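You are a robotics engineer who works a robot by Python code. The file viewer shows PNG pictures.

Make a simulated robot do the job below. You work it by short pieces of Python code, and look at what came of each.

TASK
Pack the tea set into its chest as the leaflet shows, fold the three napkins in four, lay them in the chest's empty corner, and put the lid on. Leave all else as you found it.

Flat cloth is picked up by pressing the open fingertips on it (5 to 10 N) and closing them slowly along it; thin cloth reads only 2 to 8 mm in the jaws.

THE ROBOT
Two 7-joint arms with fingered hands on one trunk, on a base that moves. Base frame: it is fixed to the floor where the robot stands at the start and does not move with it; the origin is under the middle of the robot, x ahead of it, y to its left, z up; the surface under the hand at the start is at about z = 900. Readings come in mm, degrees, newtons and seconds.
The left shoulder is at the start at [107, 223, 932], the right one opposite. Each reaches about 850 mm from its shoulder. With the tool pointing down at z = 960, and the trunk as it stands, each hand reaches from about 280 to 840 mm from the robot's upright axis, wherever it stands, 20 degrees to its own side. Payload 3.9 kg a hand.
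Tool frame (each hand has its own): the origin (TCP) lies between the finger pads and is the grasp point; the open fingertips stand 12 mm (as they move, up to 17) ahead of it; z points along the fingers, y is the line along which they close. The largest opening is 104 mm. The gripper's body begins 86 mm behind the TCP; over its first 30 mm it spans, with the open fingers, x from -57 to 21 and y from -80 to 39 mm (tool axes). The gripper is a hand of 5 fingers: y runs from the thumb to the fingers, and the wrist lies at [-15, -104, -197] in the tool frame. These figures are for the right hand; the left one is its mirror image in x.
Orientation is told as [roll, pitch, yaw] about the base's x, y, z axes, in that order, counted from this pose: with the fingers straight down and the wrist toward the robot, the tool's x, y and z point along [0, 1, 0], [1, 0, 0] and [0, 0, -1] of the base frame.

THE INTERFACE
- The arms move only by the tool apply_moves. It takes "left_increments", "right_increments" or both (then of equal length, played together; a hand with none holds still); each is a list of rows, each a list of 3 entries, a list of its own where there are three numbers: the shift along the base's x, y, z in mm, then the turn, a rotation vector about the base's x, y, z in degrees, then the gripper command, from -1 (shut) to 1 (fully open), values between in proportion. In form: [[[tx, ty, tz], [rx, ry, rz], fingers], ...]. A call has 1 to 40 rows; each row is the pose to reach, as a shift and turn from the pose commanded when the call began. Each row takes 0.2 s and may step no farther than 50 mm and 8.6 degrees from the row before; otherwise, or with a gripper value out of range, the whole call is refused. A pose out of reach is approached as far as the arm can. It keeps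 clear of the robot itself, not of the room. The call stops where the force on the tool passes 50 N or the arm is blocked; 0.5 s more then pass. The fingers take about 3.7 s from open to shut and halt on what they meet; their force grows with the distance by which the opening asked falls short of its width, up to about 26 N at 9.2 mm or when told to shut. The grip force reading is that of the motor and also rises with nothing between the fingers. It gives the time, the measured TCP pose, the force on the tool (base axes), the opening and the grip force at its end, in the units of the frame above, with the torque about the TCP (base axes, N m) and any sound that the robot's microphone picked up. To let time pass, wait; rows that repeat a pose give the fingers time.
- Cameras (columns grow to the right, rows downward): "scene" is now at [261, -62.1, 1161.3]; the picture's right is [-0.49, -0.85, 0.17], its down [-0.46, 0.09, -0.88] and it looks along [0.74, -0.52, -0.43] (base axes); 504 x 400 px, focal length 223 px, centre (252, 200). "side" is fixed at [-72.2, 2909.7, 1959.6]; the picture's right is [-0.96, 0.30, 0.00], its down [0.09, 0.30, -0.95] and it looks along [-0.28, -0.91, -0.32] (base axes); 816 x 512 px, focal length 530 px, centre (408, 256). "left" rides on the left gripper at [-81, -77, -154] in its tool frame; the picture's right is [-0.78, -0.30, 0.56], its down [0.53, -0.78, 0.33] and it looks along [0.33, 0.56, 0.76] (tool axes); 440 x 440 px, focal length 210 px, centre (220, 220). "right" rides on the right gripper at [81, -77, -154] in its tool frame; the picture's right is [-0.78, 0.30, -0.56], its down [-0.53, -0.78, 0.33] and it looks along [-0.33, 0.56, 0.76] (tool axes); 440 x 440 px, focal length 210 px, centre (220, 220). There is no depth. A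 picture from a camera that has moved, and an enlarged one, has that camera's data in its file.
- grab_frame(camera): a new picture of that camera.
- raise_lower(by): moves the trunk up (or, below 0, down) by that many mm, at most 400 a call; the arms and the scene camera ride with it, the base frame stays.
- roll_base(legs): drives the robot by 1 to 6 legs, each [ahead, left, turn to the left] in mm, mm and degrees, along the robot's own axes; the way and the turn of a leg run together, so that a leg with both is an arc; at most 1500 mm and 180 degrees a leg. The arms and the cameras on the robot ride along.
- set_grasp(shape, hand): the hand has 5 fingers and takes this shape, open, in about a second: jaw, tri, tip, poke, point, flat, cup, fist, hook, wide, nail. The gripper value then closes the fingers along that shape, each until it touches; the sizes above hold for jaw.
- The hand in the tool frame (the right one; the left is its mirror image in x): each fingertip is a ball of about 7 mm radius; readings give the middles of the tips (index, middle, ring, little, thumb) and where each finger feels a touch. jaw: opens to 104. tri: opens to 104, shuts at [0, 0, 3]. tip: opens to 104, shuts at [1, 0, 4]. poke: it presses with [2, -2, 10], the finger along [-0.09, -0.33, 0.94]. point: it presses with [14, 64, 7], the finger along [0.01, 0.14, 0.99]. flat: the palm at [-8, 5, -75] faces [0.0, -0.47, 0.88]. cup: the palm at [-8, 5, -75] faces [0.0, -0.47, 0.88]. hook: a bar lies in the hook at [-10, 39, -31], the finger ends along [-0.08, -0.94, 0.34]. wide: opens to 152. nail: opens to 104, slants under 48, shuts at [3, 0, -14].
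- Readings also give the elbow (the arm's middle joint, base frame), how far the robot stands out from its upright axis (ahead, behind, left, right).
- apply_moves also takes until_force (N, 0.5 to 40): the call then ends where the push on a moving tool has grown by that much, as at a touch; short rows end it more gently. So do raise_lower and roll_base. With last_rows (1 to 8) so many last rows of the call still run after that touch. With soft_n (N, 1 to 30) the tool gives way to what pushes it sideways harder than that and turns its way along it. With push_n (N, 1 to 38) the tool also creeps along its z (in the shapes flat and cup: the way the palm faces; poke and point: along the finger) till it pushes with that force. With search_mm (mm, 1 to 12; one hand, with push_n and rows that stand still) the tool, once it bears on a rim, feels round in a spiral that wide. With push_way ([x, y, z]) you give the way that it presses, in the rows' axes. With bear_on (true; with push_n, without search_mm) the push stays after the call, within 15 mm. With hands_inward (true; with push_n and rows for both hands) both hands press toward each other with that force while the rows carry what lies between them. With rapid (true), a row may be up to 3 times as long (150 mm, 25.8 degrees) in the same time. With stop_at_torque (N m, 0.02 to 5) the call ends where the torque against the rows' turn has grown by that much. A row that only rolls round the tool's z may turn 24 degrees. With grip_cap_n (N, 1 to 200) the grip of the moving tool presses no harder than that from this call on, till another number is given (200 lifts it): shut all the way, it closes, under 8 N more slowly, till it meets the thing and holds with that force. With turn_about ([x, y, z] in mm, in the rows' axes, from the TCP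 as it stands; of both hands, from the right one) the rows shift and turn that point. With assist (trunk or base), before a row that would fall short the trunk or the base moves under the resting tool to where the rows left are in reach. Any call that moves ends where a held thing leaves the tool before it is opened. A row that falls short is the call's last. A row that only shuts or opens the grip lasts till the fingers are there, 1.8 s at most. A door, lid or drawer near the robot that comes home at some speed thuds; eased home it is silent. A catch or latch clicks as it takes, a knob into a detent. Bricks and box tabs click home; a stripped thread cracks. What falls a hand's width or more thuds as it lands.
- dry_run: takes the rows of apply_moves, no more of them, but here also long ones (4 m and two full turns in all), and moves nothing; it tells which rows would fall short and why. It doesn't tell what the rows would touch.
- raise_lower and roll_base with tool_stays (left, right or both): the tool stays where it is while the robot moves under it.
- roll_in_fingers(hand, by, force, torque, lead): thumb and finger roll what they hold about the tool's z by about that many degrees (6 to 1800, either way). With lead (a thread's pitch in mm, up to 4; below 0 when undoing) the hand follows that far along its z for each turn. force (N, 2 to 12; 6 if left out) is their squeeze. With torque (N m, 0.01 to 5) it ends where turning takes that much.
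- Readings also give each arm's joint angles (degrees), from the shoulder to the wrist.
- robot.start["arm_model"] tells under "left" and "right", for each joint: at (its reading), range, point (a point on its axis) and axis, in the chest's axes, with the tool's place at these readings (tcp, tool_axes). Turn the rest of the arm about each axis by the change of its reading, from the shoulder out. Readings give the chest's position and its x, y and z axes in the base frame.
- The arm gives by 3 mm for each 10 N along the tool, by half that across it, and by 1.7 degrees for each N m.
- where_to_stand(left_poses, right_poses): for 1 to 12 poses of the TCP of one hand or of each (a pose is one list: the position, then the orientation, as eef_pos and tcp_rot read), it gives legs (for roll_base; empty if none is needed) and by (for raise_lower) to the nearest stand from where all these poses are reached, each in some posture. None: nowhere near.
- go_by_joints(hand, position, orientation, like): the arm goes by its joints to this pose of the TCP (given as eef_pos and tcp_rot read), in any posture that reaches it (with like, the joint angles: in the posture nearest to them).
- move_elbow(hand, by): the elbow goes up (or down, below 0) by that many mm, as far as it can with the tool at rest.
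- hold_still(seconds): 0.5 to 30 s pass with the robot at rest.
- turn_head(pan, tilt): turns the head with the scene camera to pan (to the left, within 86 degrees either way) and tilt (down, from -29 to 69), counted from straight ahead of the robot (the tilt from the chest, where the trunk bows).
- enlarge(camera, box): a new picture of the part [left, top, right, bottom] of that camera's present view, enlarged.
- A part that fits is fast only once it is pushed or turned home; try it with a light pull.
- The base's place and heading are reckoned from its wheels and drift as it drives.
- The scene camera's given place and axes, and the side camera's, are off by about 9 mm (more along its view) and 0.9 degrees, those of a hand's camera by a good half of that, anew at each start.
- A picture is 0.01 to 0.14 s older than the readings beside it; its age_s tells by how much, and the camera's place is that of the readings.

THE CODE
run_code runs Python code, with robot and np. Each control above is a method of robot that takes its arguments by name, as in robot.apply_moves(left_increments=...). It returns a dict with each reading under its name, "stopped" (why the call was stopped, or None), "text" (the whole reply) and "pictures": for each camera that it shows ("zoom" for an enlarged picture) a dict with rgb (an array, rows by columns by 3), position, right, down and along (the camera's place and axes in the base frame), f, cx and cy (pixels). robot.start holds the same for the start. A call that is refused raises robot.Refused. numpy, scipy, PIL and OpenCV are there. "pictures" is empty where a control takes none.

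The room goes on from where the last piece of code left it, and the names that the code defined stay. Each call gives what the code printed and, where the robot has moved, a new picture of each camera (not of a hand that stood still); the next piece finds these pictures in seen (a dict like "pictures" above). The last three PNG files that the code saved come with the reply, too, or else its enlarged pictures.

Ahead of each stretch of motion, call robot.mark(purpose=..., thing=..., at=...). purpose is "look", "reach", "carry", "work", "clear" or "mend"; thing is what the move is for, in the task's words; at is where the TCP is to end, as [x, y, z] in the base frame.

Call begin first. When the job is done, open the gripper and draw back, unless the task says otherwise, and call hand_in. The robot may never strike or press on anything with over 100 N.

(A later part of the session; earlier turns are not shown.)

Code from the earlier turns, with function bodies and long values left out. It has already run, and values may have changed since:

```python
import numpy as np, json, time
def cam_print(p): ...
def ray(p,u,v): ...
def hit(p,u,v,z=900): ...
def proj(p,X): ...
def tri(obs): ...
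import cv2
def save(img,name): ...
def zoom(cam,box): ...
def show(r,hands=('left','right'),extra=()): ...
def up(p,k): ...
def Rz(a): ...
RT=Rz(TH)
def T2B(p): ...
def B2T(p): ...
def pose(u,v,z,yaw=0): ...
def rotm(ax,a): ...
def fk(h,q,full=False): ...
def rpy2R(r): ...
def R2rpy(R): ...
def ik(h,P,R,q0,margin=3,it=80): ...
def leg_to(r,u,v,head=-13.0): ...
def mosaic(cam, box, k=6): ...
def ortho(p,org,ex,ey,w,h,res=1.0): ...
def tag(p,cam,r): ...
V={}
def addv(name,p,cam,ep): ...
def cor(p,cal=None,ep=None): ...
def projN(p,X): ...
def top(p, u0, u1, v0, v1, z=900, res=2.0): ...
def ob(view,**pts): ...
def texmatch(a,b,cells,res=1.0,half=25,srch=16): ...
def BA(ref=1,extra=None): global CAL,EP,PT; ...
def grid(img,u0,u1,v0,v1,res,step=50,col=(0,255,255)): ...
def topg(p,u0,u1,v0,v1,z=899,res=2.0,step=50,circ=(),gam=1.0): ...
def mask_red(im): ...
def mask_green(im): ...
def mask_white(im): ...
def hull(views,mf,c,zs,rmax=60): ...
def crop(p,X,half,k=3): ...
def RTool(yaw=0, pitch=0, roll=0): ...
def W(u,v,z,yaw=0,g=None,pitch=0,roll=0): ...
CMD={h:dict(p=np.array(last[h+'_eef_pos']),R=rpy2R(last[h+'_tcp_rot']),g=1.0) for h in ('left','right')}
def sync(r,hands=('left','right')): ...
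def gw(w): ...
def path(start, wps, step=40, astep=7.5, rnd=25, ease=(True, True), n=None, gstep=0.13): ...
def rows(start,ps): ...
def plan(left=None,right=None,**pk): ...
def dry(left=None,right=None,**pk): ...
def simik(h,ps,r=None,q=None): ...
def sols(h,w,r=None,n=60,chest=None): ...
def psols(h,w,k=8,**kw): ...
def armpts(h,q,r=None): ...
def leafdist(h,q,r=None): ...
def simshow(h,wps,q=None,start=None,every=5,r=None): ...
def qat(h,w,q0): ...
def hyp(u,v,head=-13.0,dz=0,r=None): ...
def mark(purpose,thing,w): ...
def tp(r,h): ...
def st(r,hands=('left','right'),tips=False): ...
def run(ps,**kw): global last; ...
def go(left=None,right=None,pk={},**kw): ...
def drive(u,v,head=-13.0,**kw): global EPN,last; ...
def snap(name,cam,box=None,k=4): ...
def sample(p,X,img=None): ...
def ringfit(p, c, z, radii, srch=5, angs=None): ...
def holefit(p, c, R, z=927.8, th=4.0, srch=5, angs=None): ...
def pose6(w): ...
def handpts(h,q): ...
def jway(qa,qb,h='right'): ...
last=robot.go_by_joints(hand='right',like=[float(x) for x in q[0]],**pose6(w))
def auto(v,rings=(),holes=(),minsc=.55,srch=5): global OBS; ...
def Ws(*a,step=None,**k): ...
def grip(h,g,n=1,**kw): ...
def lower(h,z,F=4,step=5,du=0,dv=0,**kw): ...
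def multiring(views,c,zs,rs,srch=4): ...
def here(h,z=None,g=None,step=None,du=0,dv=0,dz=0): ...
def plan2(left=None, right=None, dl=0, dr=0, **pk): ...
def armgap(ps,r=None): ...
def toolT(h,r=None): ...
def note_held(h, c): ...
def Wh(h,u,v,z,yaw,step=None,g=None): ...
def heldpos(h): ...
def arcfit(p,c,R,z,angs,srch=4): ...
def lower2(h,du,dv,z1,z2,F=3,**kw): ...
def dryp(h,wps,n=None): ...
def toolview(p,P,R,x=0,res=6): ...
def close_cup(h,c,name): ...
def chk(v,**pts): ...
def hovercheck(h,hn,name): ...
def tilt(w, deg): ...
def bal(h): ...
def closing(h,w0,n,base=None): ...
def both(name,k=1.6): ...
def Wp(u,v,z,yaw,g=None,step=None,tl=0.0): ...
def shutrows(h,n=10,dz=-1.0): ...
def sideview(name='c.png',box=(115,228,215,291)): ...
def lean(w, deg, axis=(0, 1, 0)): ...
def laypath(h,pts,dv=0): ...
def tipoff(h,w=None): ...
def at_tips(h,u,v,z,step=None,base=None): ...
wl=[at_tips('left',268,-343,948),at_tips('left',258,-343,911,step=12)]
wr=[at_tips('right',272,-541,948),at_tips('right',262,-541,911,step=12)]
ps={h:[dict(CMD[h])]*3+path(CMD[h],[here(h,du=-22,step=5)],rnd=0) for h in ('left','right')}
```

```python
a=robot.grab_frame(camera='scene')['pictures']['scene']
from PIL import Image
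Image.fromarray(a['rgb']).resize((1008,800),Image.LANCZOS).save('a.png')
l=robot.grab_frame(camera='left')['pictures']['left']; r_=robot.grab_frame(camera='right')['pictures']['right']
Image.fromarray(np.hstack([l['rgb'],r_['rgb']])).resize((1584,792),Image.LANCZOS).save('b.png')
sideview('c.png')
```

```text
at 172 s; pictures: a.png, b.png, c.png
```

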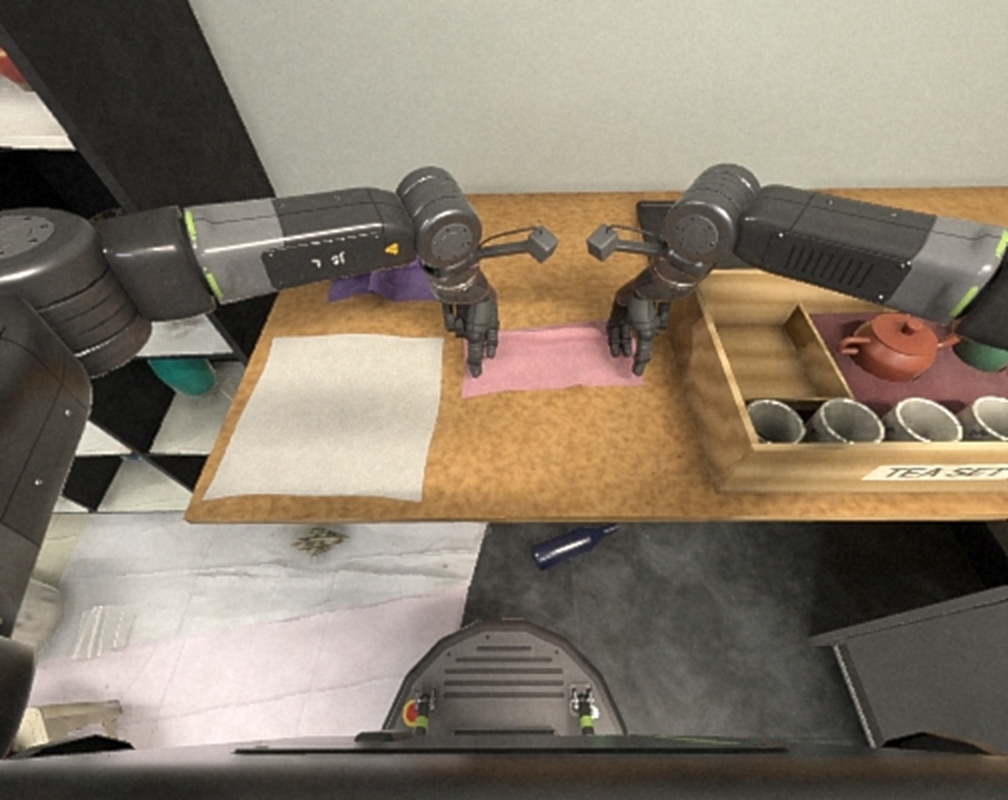

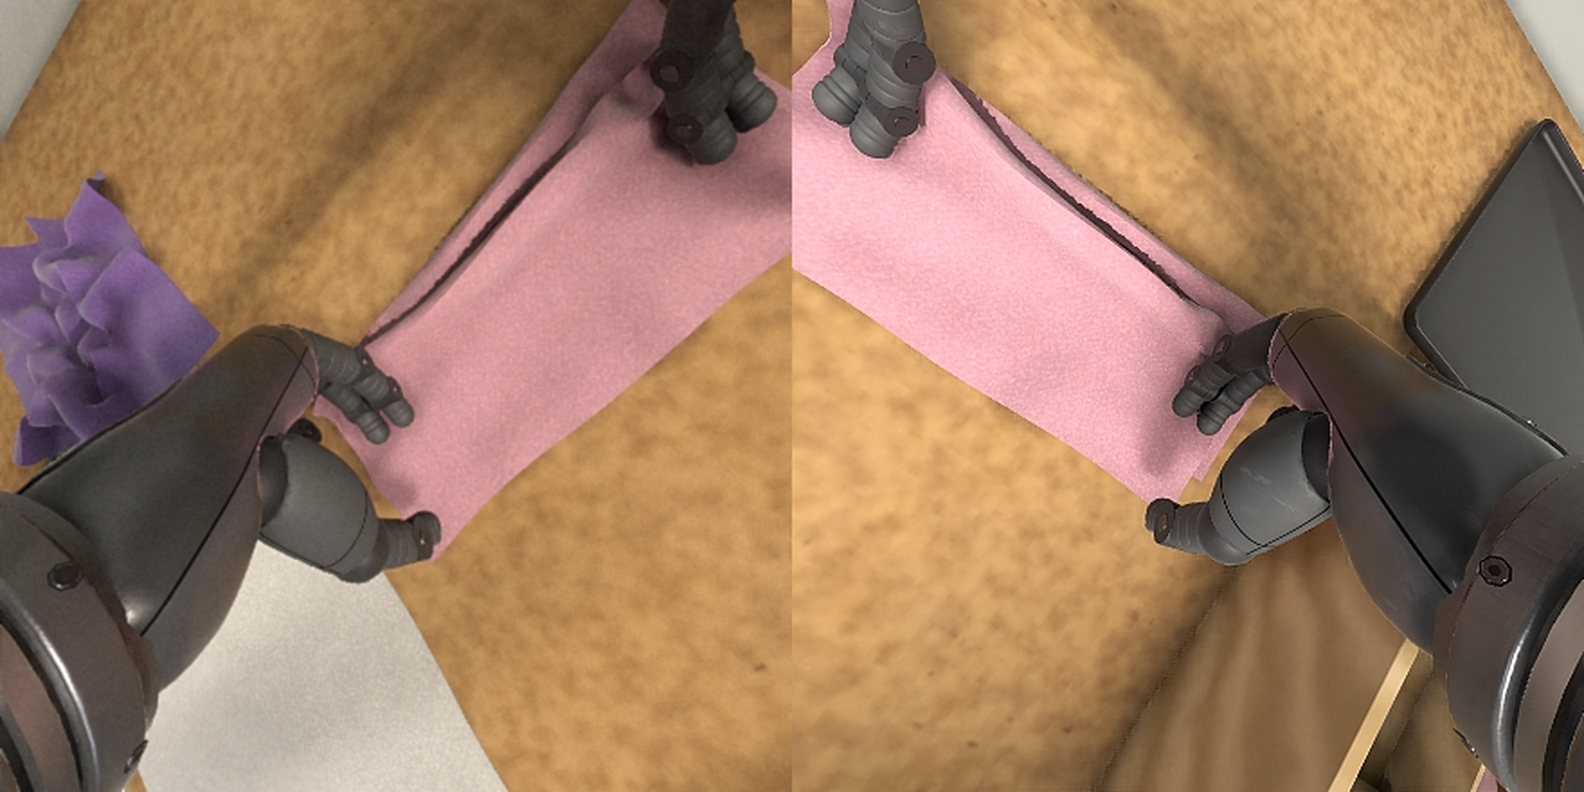

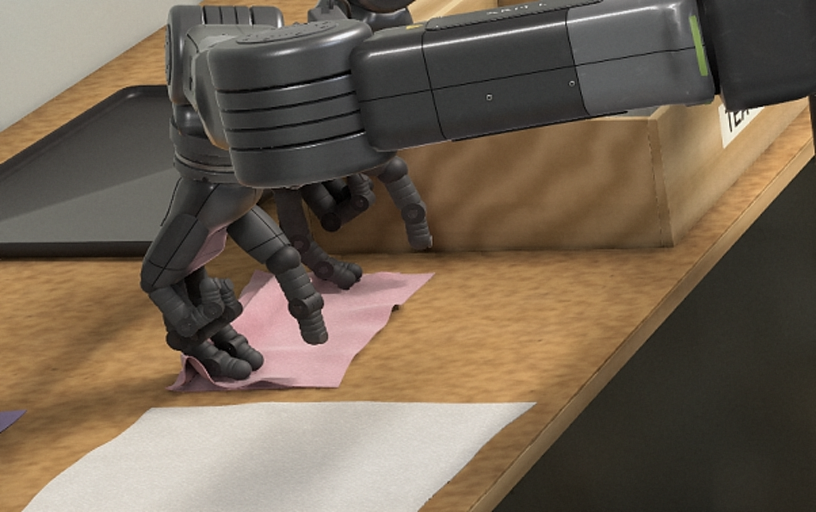

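```python
snap('pl','left',[160,0,440,330],4); snap('pr','right',[0,0,300,330],4)
A=topg(V['pl'],140,340,-600,-280,902,3,20); B=topg(V['pr'],140,340,-600,-280,902,3,20)
save(np.vstack([A,B]),'a.png')
zs=zoom('side',(130,255,190,285)); save(zs['rgb'],'c.png')
zl=zoom('left',[170,150,290,320]); zr=zoom('right',[170,130,290,300]); save(cv2.resize(np.hstack([zl['rgb'],zr['rgb']]),None,fx=2,fy=2),'b.png')
```

```text
at 172 s; pictures: a.png, c.png, b.png
```

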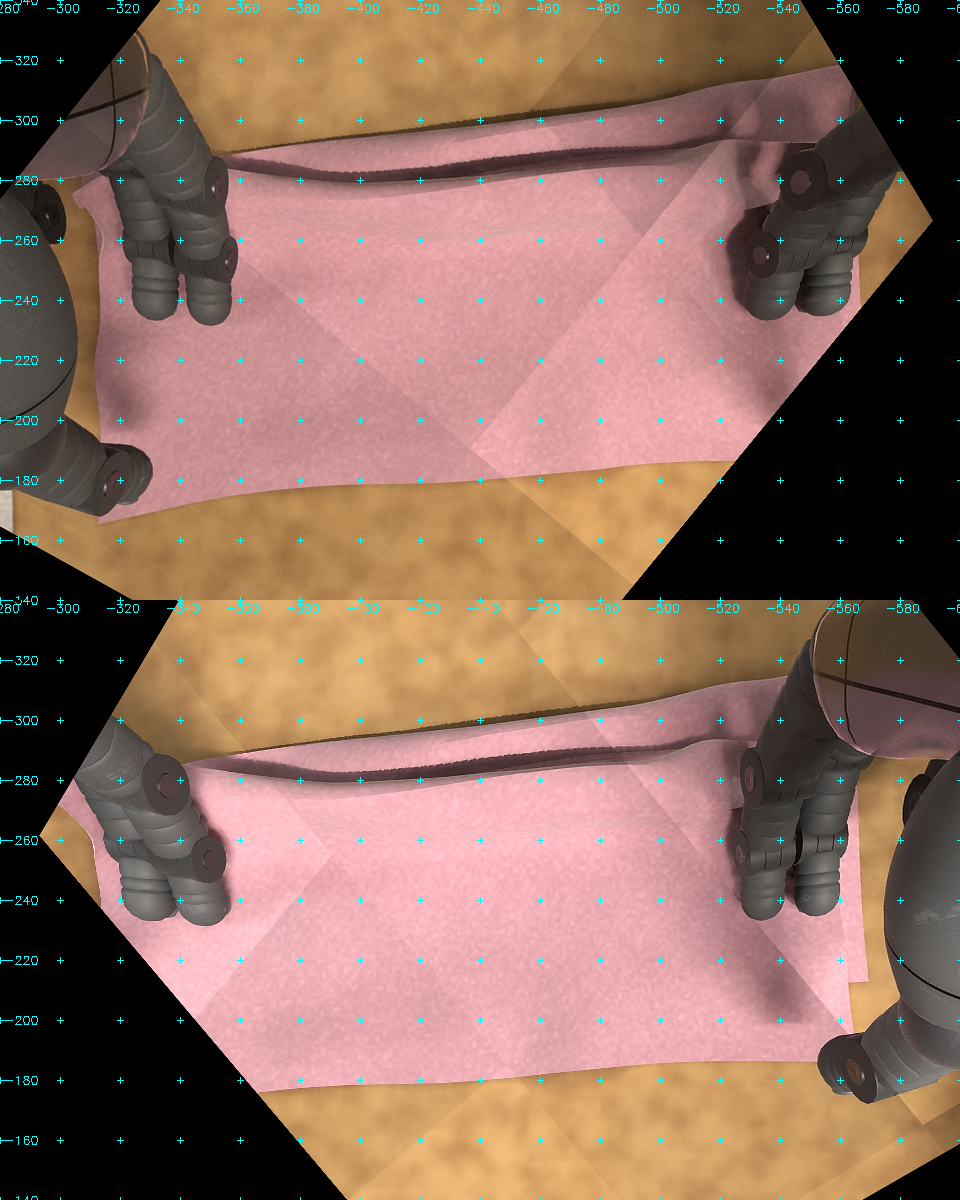

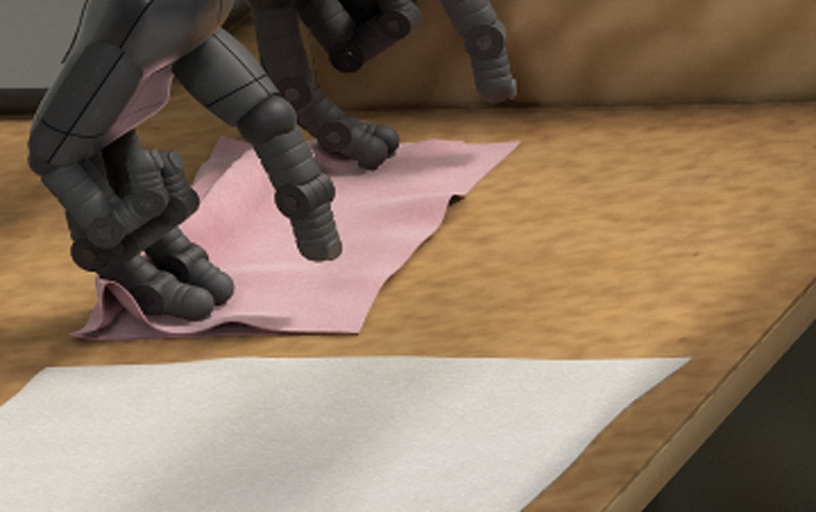

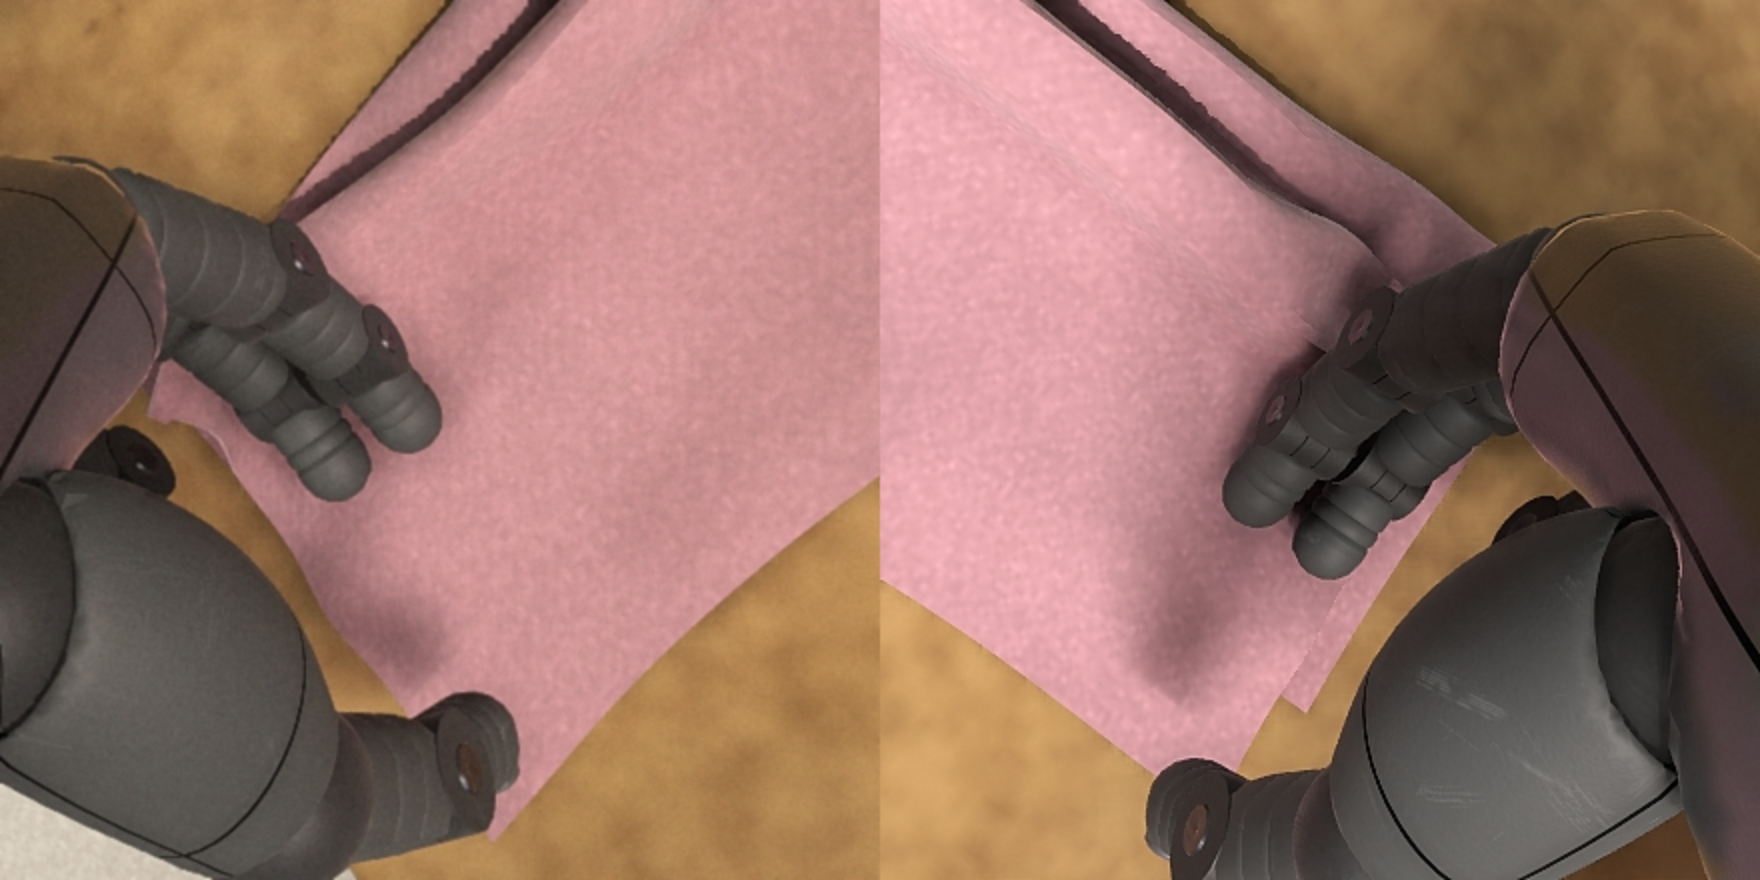

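```python
print({h:np.round(B2T(CMD[h]['p']),1) for h in CMD})
wl=here('left',du=-24,dz=0.3,step=7); wr=here('right',du=-24,dz=0.3,step=7)
mark('mend','pink napkin',wl)
go([wl],[wr]); st(last)
snap('pl','left',[160,0,440,330],4); snap('pr','right',[0,0,300,330],4)
A=topg(V['pl'],120,340,-600,-280,902,3,20); B=topg(V['pr'],120,340,-600,-280,902,3,20)
save(np.vstack([A,B]),'a.png')
zs=zoom('side',(130,255,190,285)); save(zs['rgb'],'c.png')
```

```text
{'left': array([ 214.3, -340.2,  924. ]), 'right': array([ 215.9, -545.2,  924. ])}
t 173.3 stopped None
  left T [ 190.3 -340.4  924.1] [-3.7 24.4 -8.7] F [ 1.4 -0.3  4.3] Tq [0.0, -0.16, -0.02] w 43.6 g 0.0 elb [  63.  -23. 1175.] J [  86.   24.  -95.   91. -104.   74. -117.]
  right T [ 191.6 -545.6  924.4] [ 3.9 24.6  9.1] F [ 0.5 -0.3  4. ] Tq [-0.05, -0.23, 0.0] w 43.5 g 0.1 elb [  11. -793. 1183.] J [ 86.  43. -95.  98.  78. -73.  50.]
   left joints allow a turn about the tool's z of : [40.0, -110.0]
   right joints allow a turn about the tool's z of : [140.0, -120.0]
at 174 s; pictures: scene, right, left, side, a.png, c.png
```

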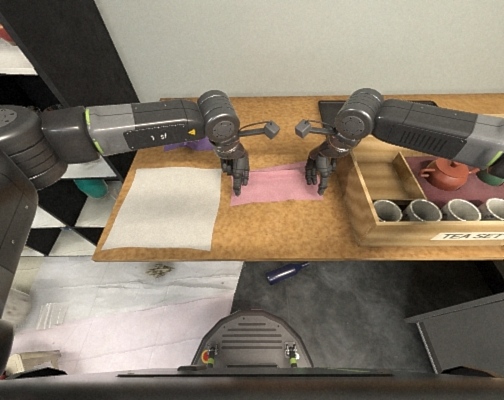

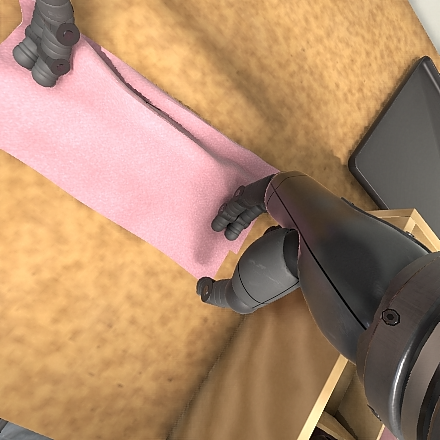

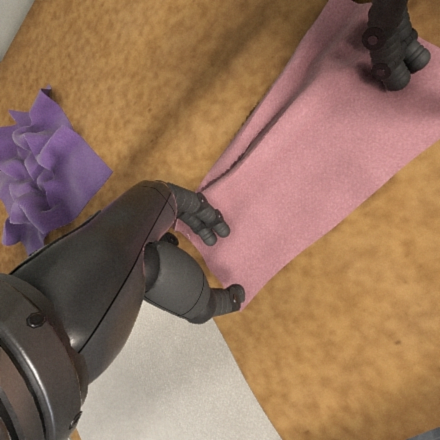

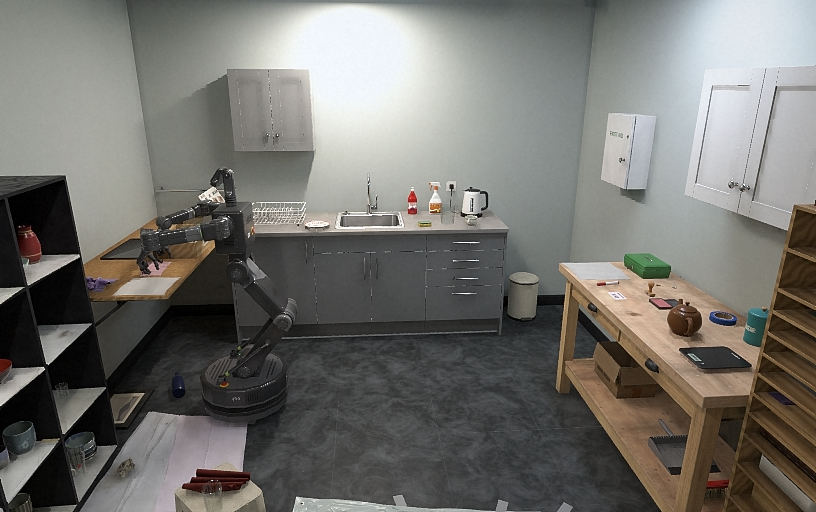

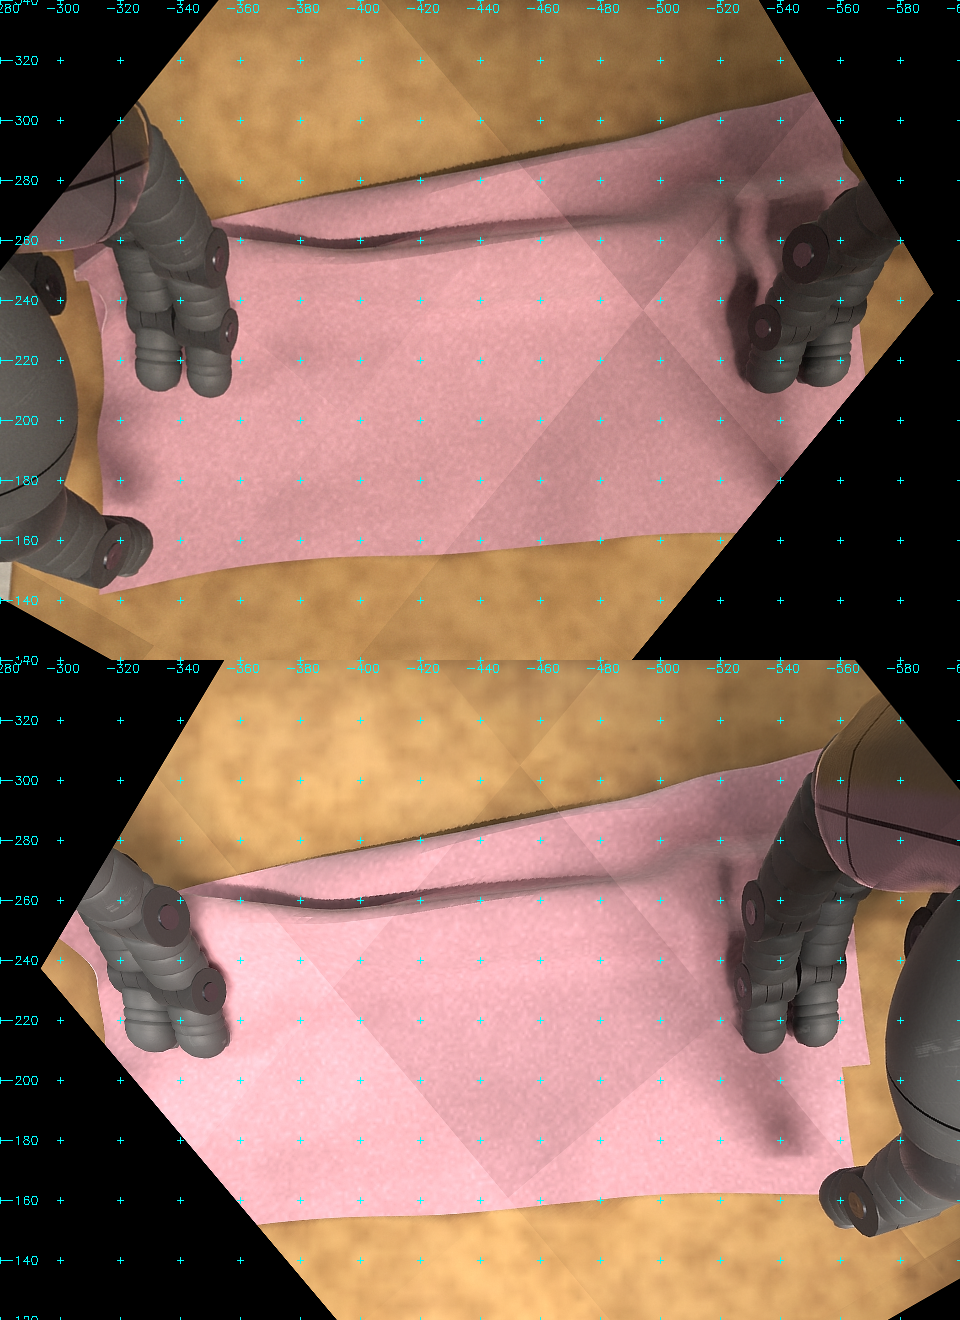

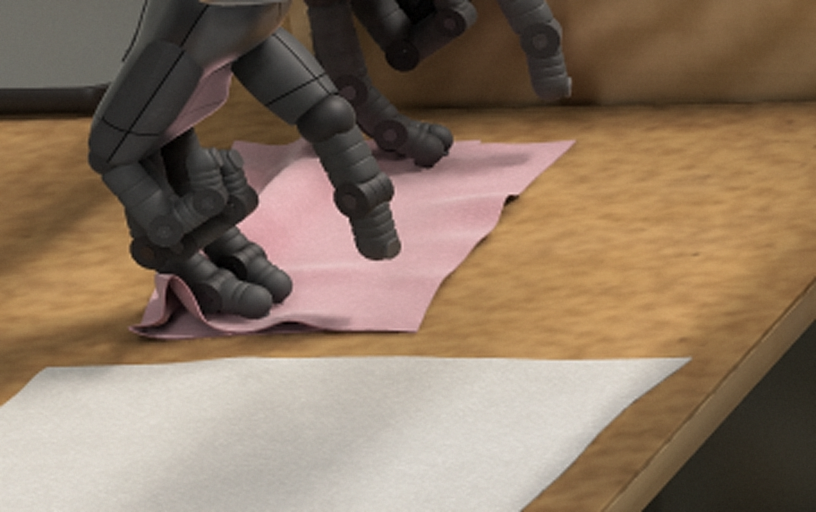

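```python
mark('mend','pink napkin',W(137,-338,913))
L=[here('left',dz=8,step=8), tilt(Ws(177,-338,922,-8,g=gw(30),step=20),-6), tilt(Ws(177,-338,913.6,-8,step=5),-6)]
R=[here('right',dz=8,step=8), tilt(Ws(192,-540,922,8,g=gw(30),step=20),-6), tilt(Ws(192,-540,913.6,8,step=5),-6)]
ps=plan(L,R); print(len(ps['left'])); g_=armgap(ps)
if g_>5:
    run(ps); st(last,tips=True)
    snap('pl','left',[160,0,440,330],4); snap('pr','right',[0,0,300,330],4)
    A=topg(V['pl'],100,320,-600,-280,902,3,20); B=topg(V['pr'],100,320,-600,-280,902,3,20)
    save(np.vstack([A,B]),'a.png')
    zs=zoom('side',(135,255,195,285)); save(zs['rgb'],'c.png')
```

```text
8
arm gap 23 {'left': 'err 0.2 leaf 850', 'right': 'err 0.2 leaf 457'}
t 175.8 stopped None
  left T [ 175.7 -338.3  914.1] [-0.2 -5.7 -8.2] F [0.2 0.4 4.8] Tq [-0.02, 0.09, -0.03] w 30.8 g 0.1 elb [  49.    4. 1165.] J [  84.   29. -104.  116. -147.   74.  -87.]
    tips [[-7.6, 22.6, 4.0], [7.4, 23.5, 4.1], [25.0, -7.1, -55.4], [35.8, -7.9, -62.1], [-0.2, -22.0, 2.7]]
  right T [ 191.8 -541.1  914.1] [-0.1 -5.8  7.8] F [0.8 0.2 3.3] Tq [-0.02, 0.07, -0.02] w 31.4 g 0.1 elb [ -28. -830. 1158.] J [ 79.  52. -98. 121.  33. -65.  76.]
    tips [[8.6, 22.7, 4.0], [-8.6, 21.8, 3.5], [-25.3, -8.0, -54.4], [-35.8, -8.5, -62.0], [0.7, -22.9, 2.7]]
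   left_touch : [None, None, None, None, [-3.8, -24.7, 11.6]]
   left joints allow a turn about the tool's z of : [60.0, -290.0]
   right joints allow a turn about the tool's z of : [110.0, -40.0]
at 176 s; pictures: scene, right, left, side, a.png, c.png
```

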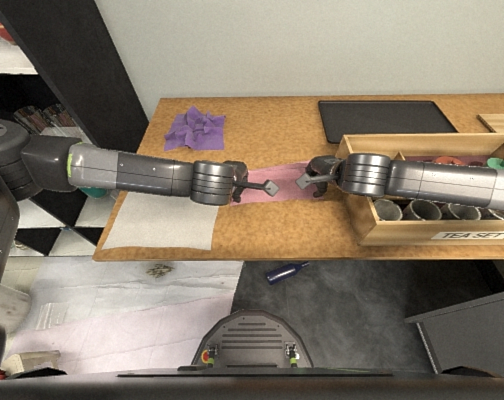

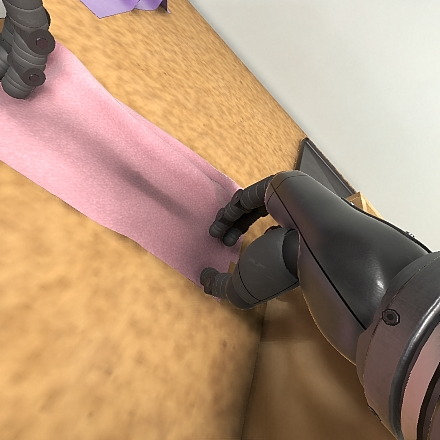

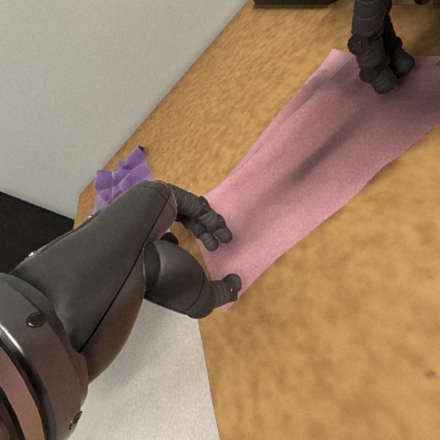

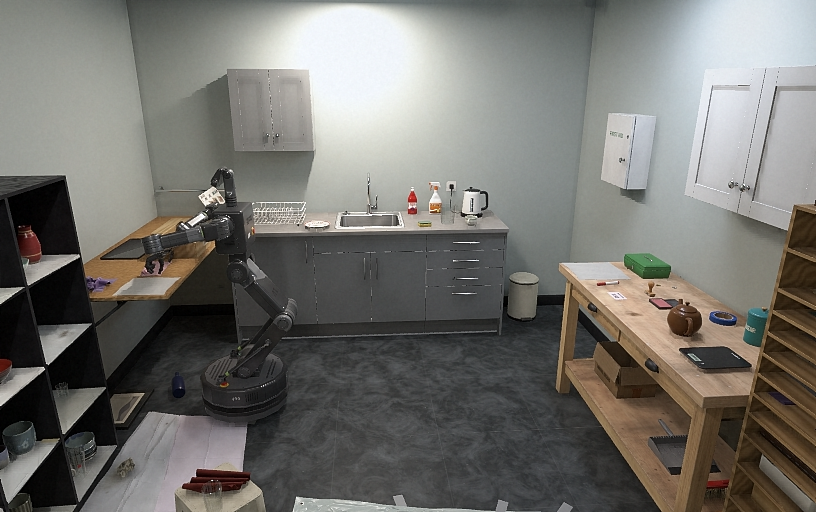

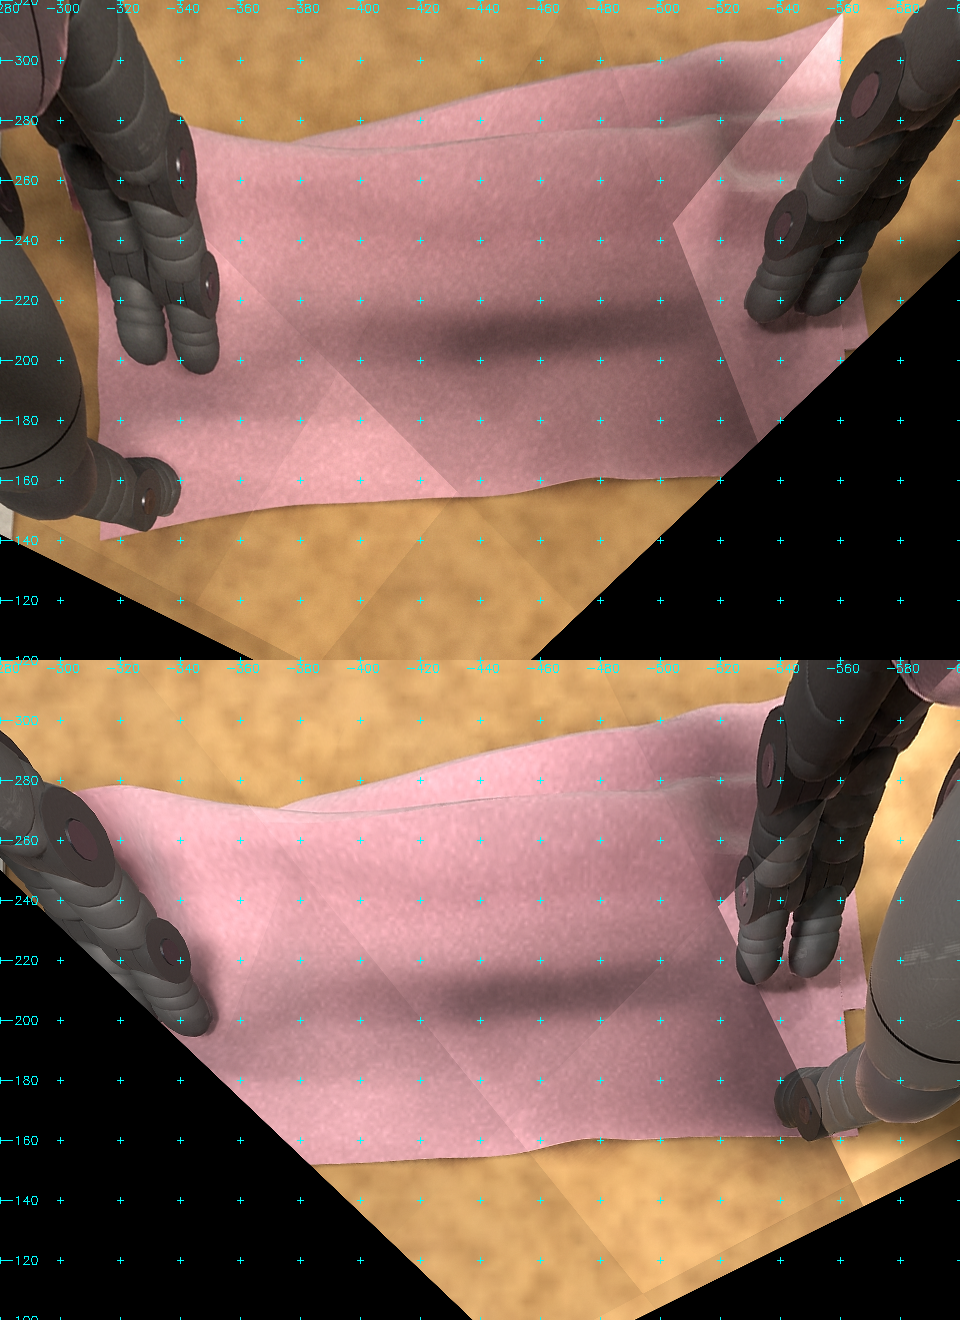

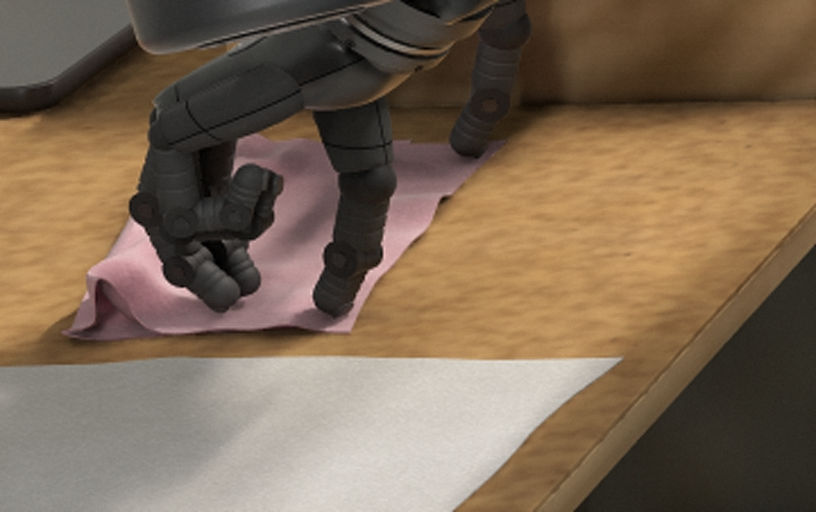

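```python
wl=here('left',du=-40,dz=0.4,step=10); wr=here('right',du=-20,dz=0.1,step=10)
ps=plan([wl],[wr]); g_=armgap(ps)
def pv(u0=60,u1=320,v0=-600,v1=-280,z=902,res=3,step=20,name='a.png'):
    snap('pl','left',[160,0,440,400],4); snap('pr','right',[0,0,300,400],4)
    A=topg(V['pl'],u0,u1,v0,v1,z,res,step); B=topg(V['pr'],u0,u1,v0,v1,z,res,step)
    save(np.hstack([A,B]),name)
if g_>5:
    run(ps); st(last)
    pv()
    zs=zoom('side',(135,252,205,287)); save(zs['rgb'],'c.png')
```

```text
arm gap 25 {'left': 'err 0.1 leaf 855', 'right': 'err 0.1 leaf 455'}
t 177.6 stopped None
  left T [ 136.7 -338.5  914.7] [-0.1 -5.8 -8.1] F [1.6 0.8 4.6] Tq [0.0, 0.1, -0.05] w 31.7 g 0.0 elb [  49.    6. 1160.] J [  83.   29. -105.  124. -149.   80.  -82.]
  right T [ 172.8 -540.9  914.6] [-0.1 -5.8  7.8] F [ 1.4 -0.4  4.2] Tq [0.01, 0.07, 0.0] w 32.6 g 0.0 elb [ -35. -835. 1156.] J [ 78.  54. -97. 125.  31. -67.  78.]
   left_touch : [None, None, None, None, [-3.5, -26.3, 13.3]]
   right_touch : [None, None, None, None, [3.7, -26.9, 12.4]]
   left joints allow a turn about the tool's z of : [70.0, -290.0]
   right joints allow a turn about the tool's z of : [100.0, -50.0]
at 178 s; pictures: scene, right, left, side, a.png, c.png
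```

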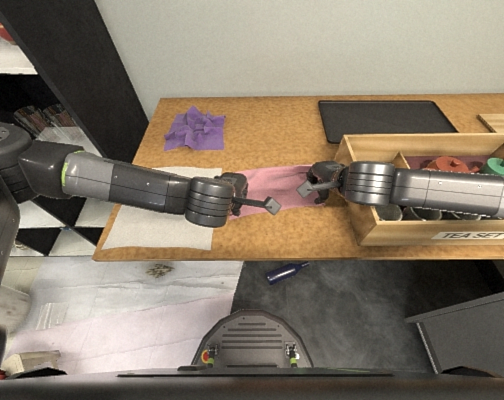

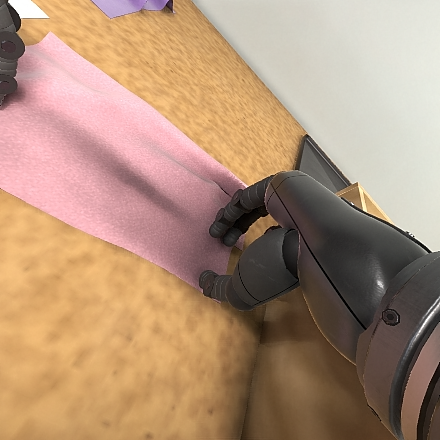

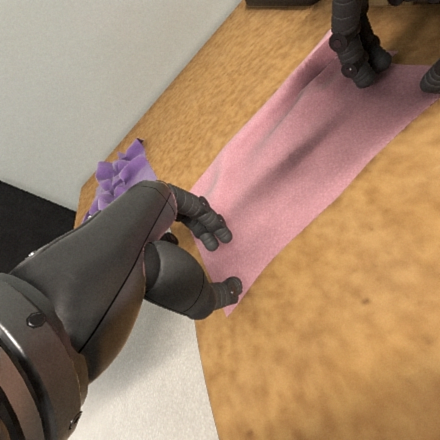

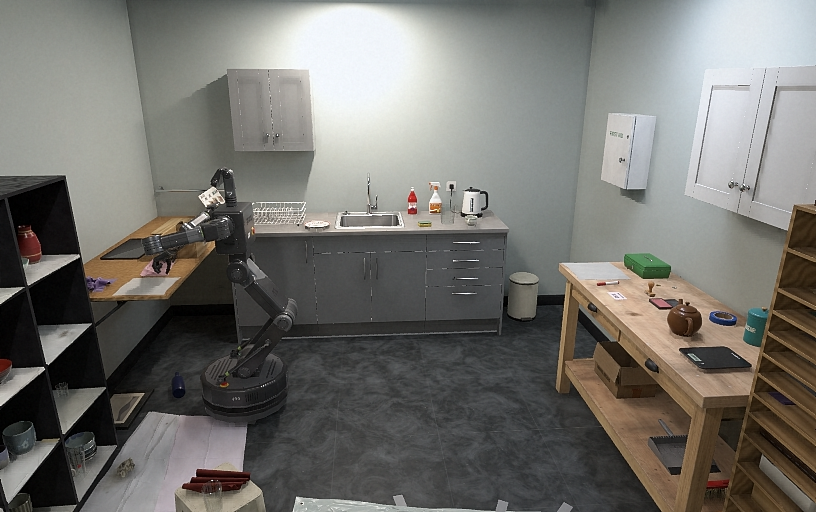

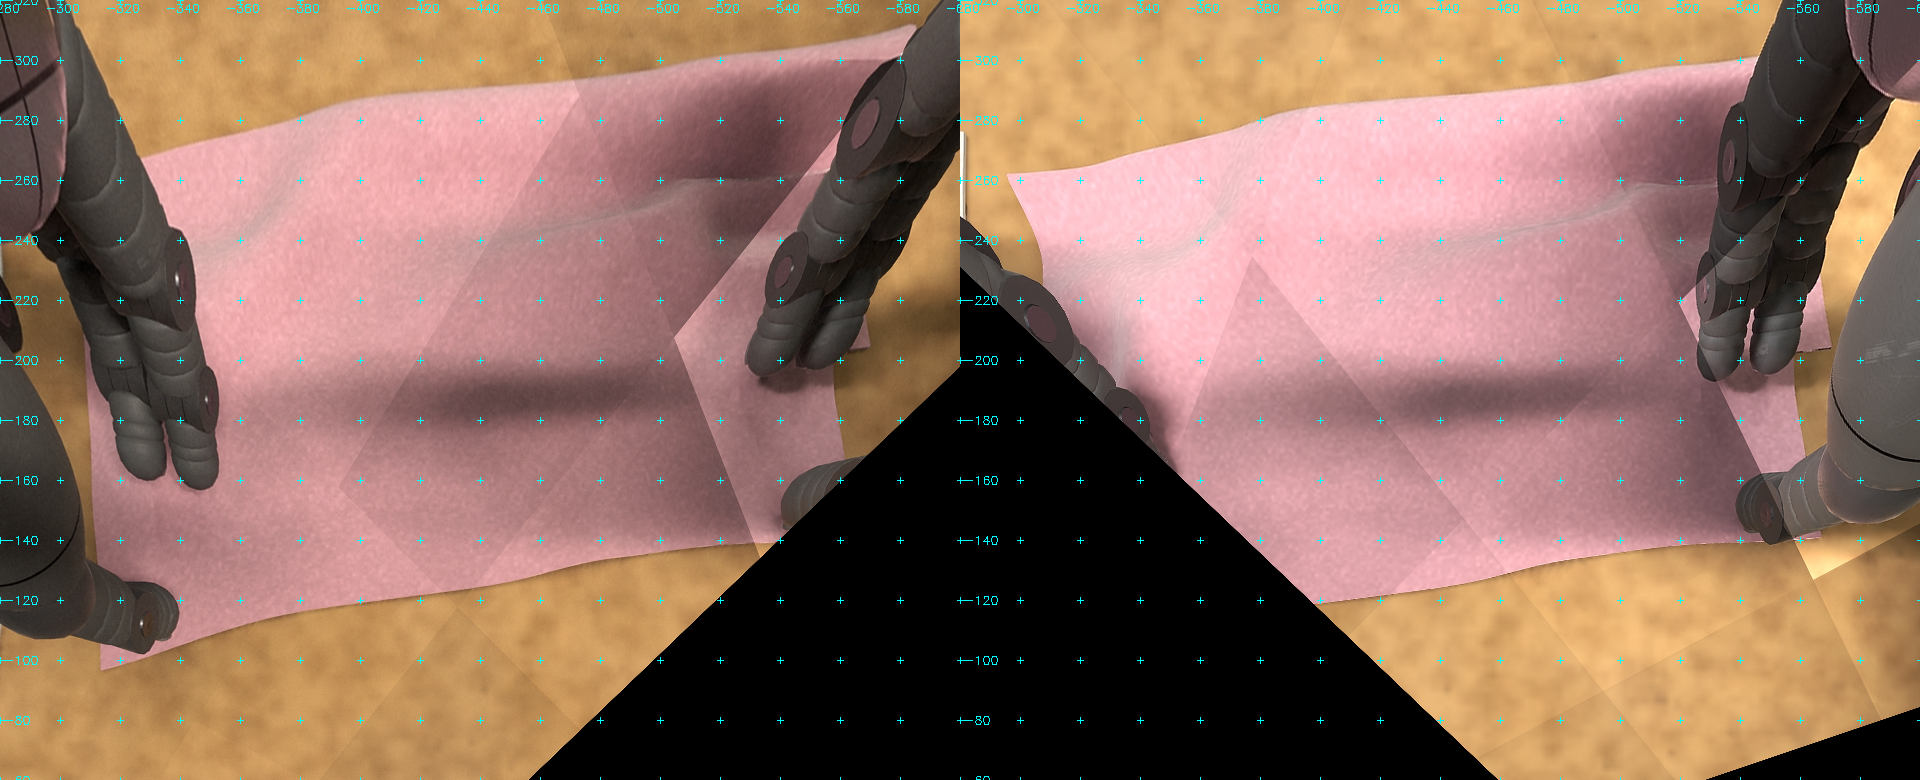

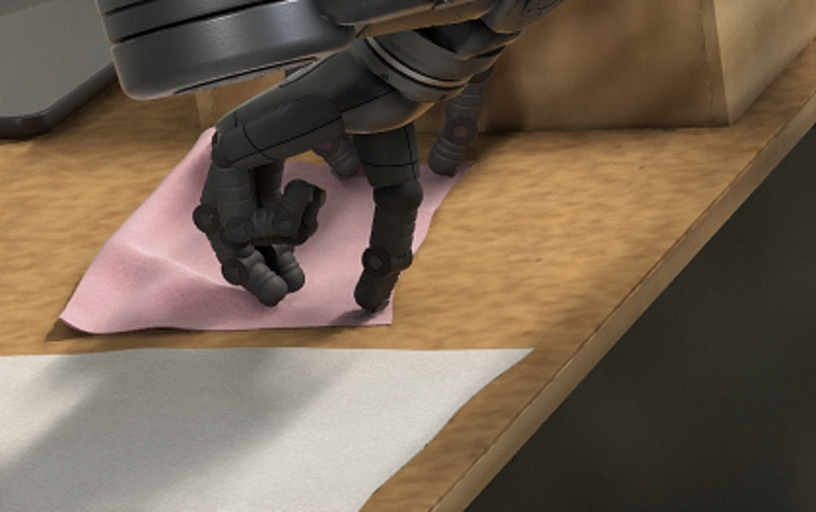

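```python
mark('mend','pink napkin',W(136,-338,912))
def lev(h,yaw,z,du=0):
    t=B2T(CMD[h]['p']); return Ws(t[0]+du,t[1],z,yaw,step=5)
ps={h:path(CMD[h],[lev(h,y,912.0,-2)],rnd=0,n=3) for h,y in (('left',-8),('right',8))}
ps={h:p+[p[-1]] for h,p in ps.items()}
run(ps,push_n=9); st(last,tips=True)
run({h:shutrows(h) for h in ('left','right')},push_n=9,grip_cap_n=7); st(last,tips=True)
pv()
zs=zoom('side',(135,252,205,287)); save(zs['rgb'],'c.png'); both('b.png')
```

```text
t 179.0 stopped None
  left T [ 135.4 -338.4  912.3] [-0.2  0.1 -7.9] F [2.7 0.3 7.4] Tq [0.0, 0.1, -0.02] w 30.3 g 0.1 elb [  49.    4. 1164.] J [  84.   29. -103.  121. -141.   78.  -86.]
    tips [[-7.6, 22.6, 4.0], [8.4, 22.2, 3.7], [25.0, -7.1, -55.4], [35.8, -7.9, -62.1], [-0.1, -23.3, 2.6]]
  right T [ 171.1 -540.5  912.3] [-0.1  0.1  8. ] F [ 2.7 -0.7  7.6] Tq [0.01, 0.01, 0.01] w 29.6 g 0.1 elb [ -27. -829. 1162.] J [ 80.  52. -97. 122.  41. -68.  73.]
    tips [[8.4, 22.0, 3.9], [-8.6, 21.8, 3.5], [-25.3, -8.0, -54.4], [-35.8, -8.5, -62.0], [0.1, -22.4, 2.9]]
   left_touch : [None, None, None, None, [-3.0, -24.7, 12.2]]
   right_touch : [None, None, None, None, [3.1, -25.9, 12.0]]
   left joints allow a turn about the tool's z of : [60.0, -290.0]
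   right joints allow a turn about the tool's z of : [110.0, -220.0]
t 183.0 stopped None
  left T [ 134.2 -338.7  912.5] [-0.2  0.2 -8. ] F [-1.1  0.2  8.3] Tq [0.03, 0.08, -0.01] w 0.0 g 7.1 elb [  50.    4. 1164.] J [  84.   29. -103.  120. -141.   78.  -86.]
    tips [[-7.5, -3.7, 2.2], [7.9, 0.2, 4.4], [25.9, -3.6, -65.7], [37.3, -5.7, -70.0], [-1.3, -10.9, 2.9]]
  right T [ 169.1 -539.8  913.2] [-0.1  0.3  8. ] F [-1.8 -0.   9.1] Tq [0.04, 0.12, -0.01] w 0.0 g 6.7 elb [ -27. -829. 1162.] J [ 80.  52. -97. 122.  41. -68.  73.]
    tips [[9.5, -1.2, 3.2], [-8.2, 1.0, 4.2], [-24.8, -5.2, -66.4], [-37.2, -5.5, -70.6], [-1.2, -12.9, 4.5]]
   right_touch : [None, None, None, None, [1.5, -17.6, 12.9]]
   left joints allow a turn about the tool's z of : [60.0, -290.0]
   right joints allow a turn about the tool's z of : [110.0, -220.0]
at 183 s; pictures: scene, right, left, side, a.png, c.png, b.png
```

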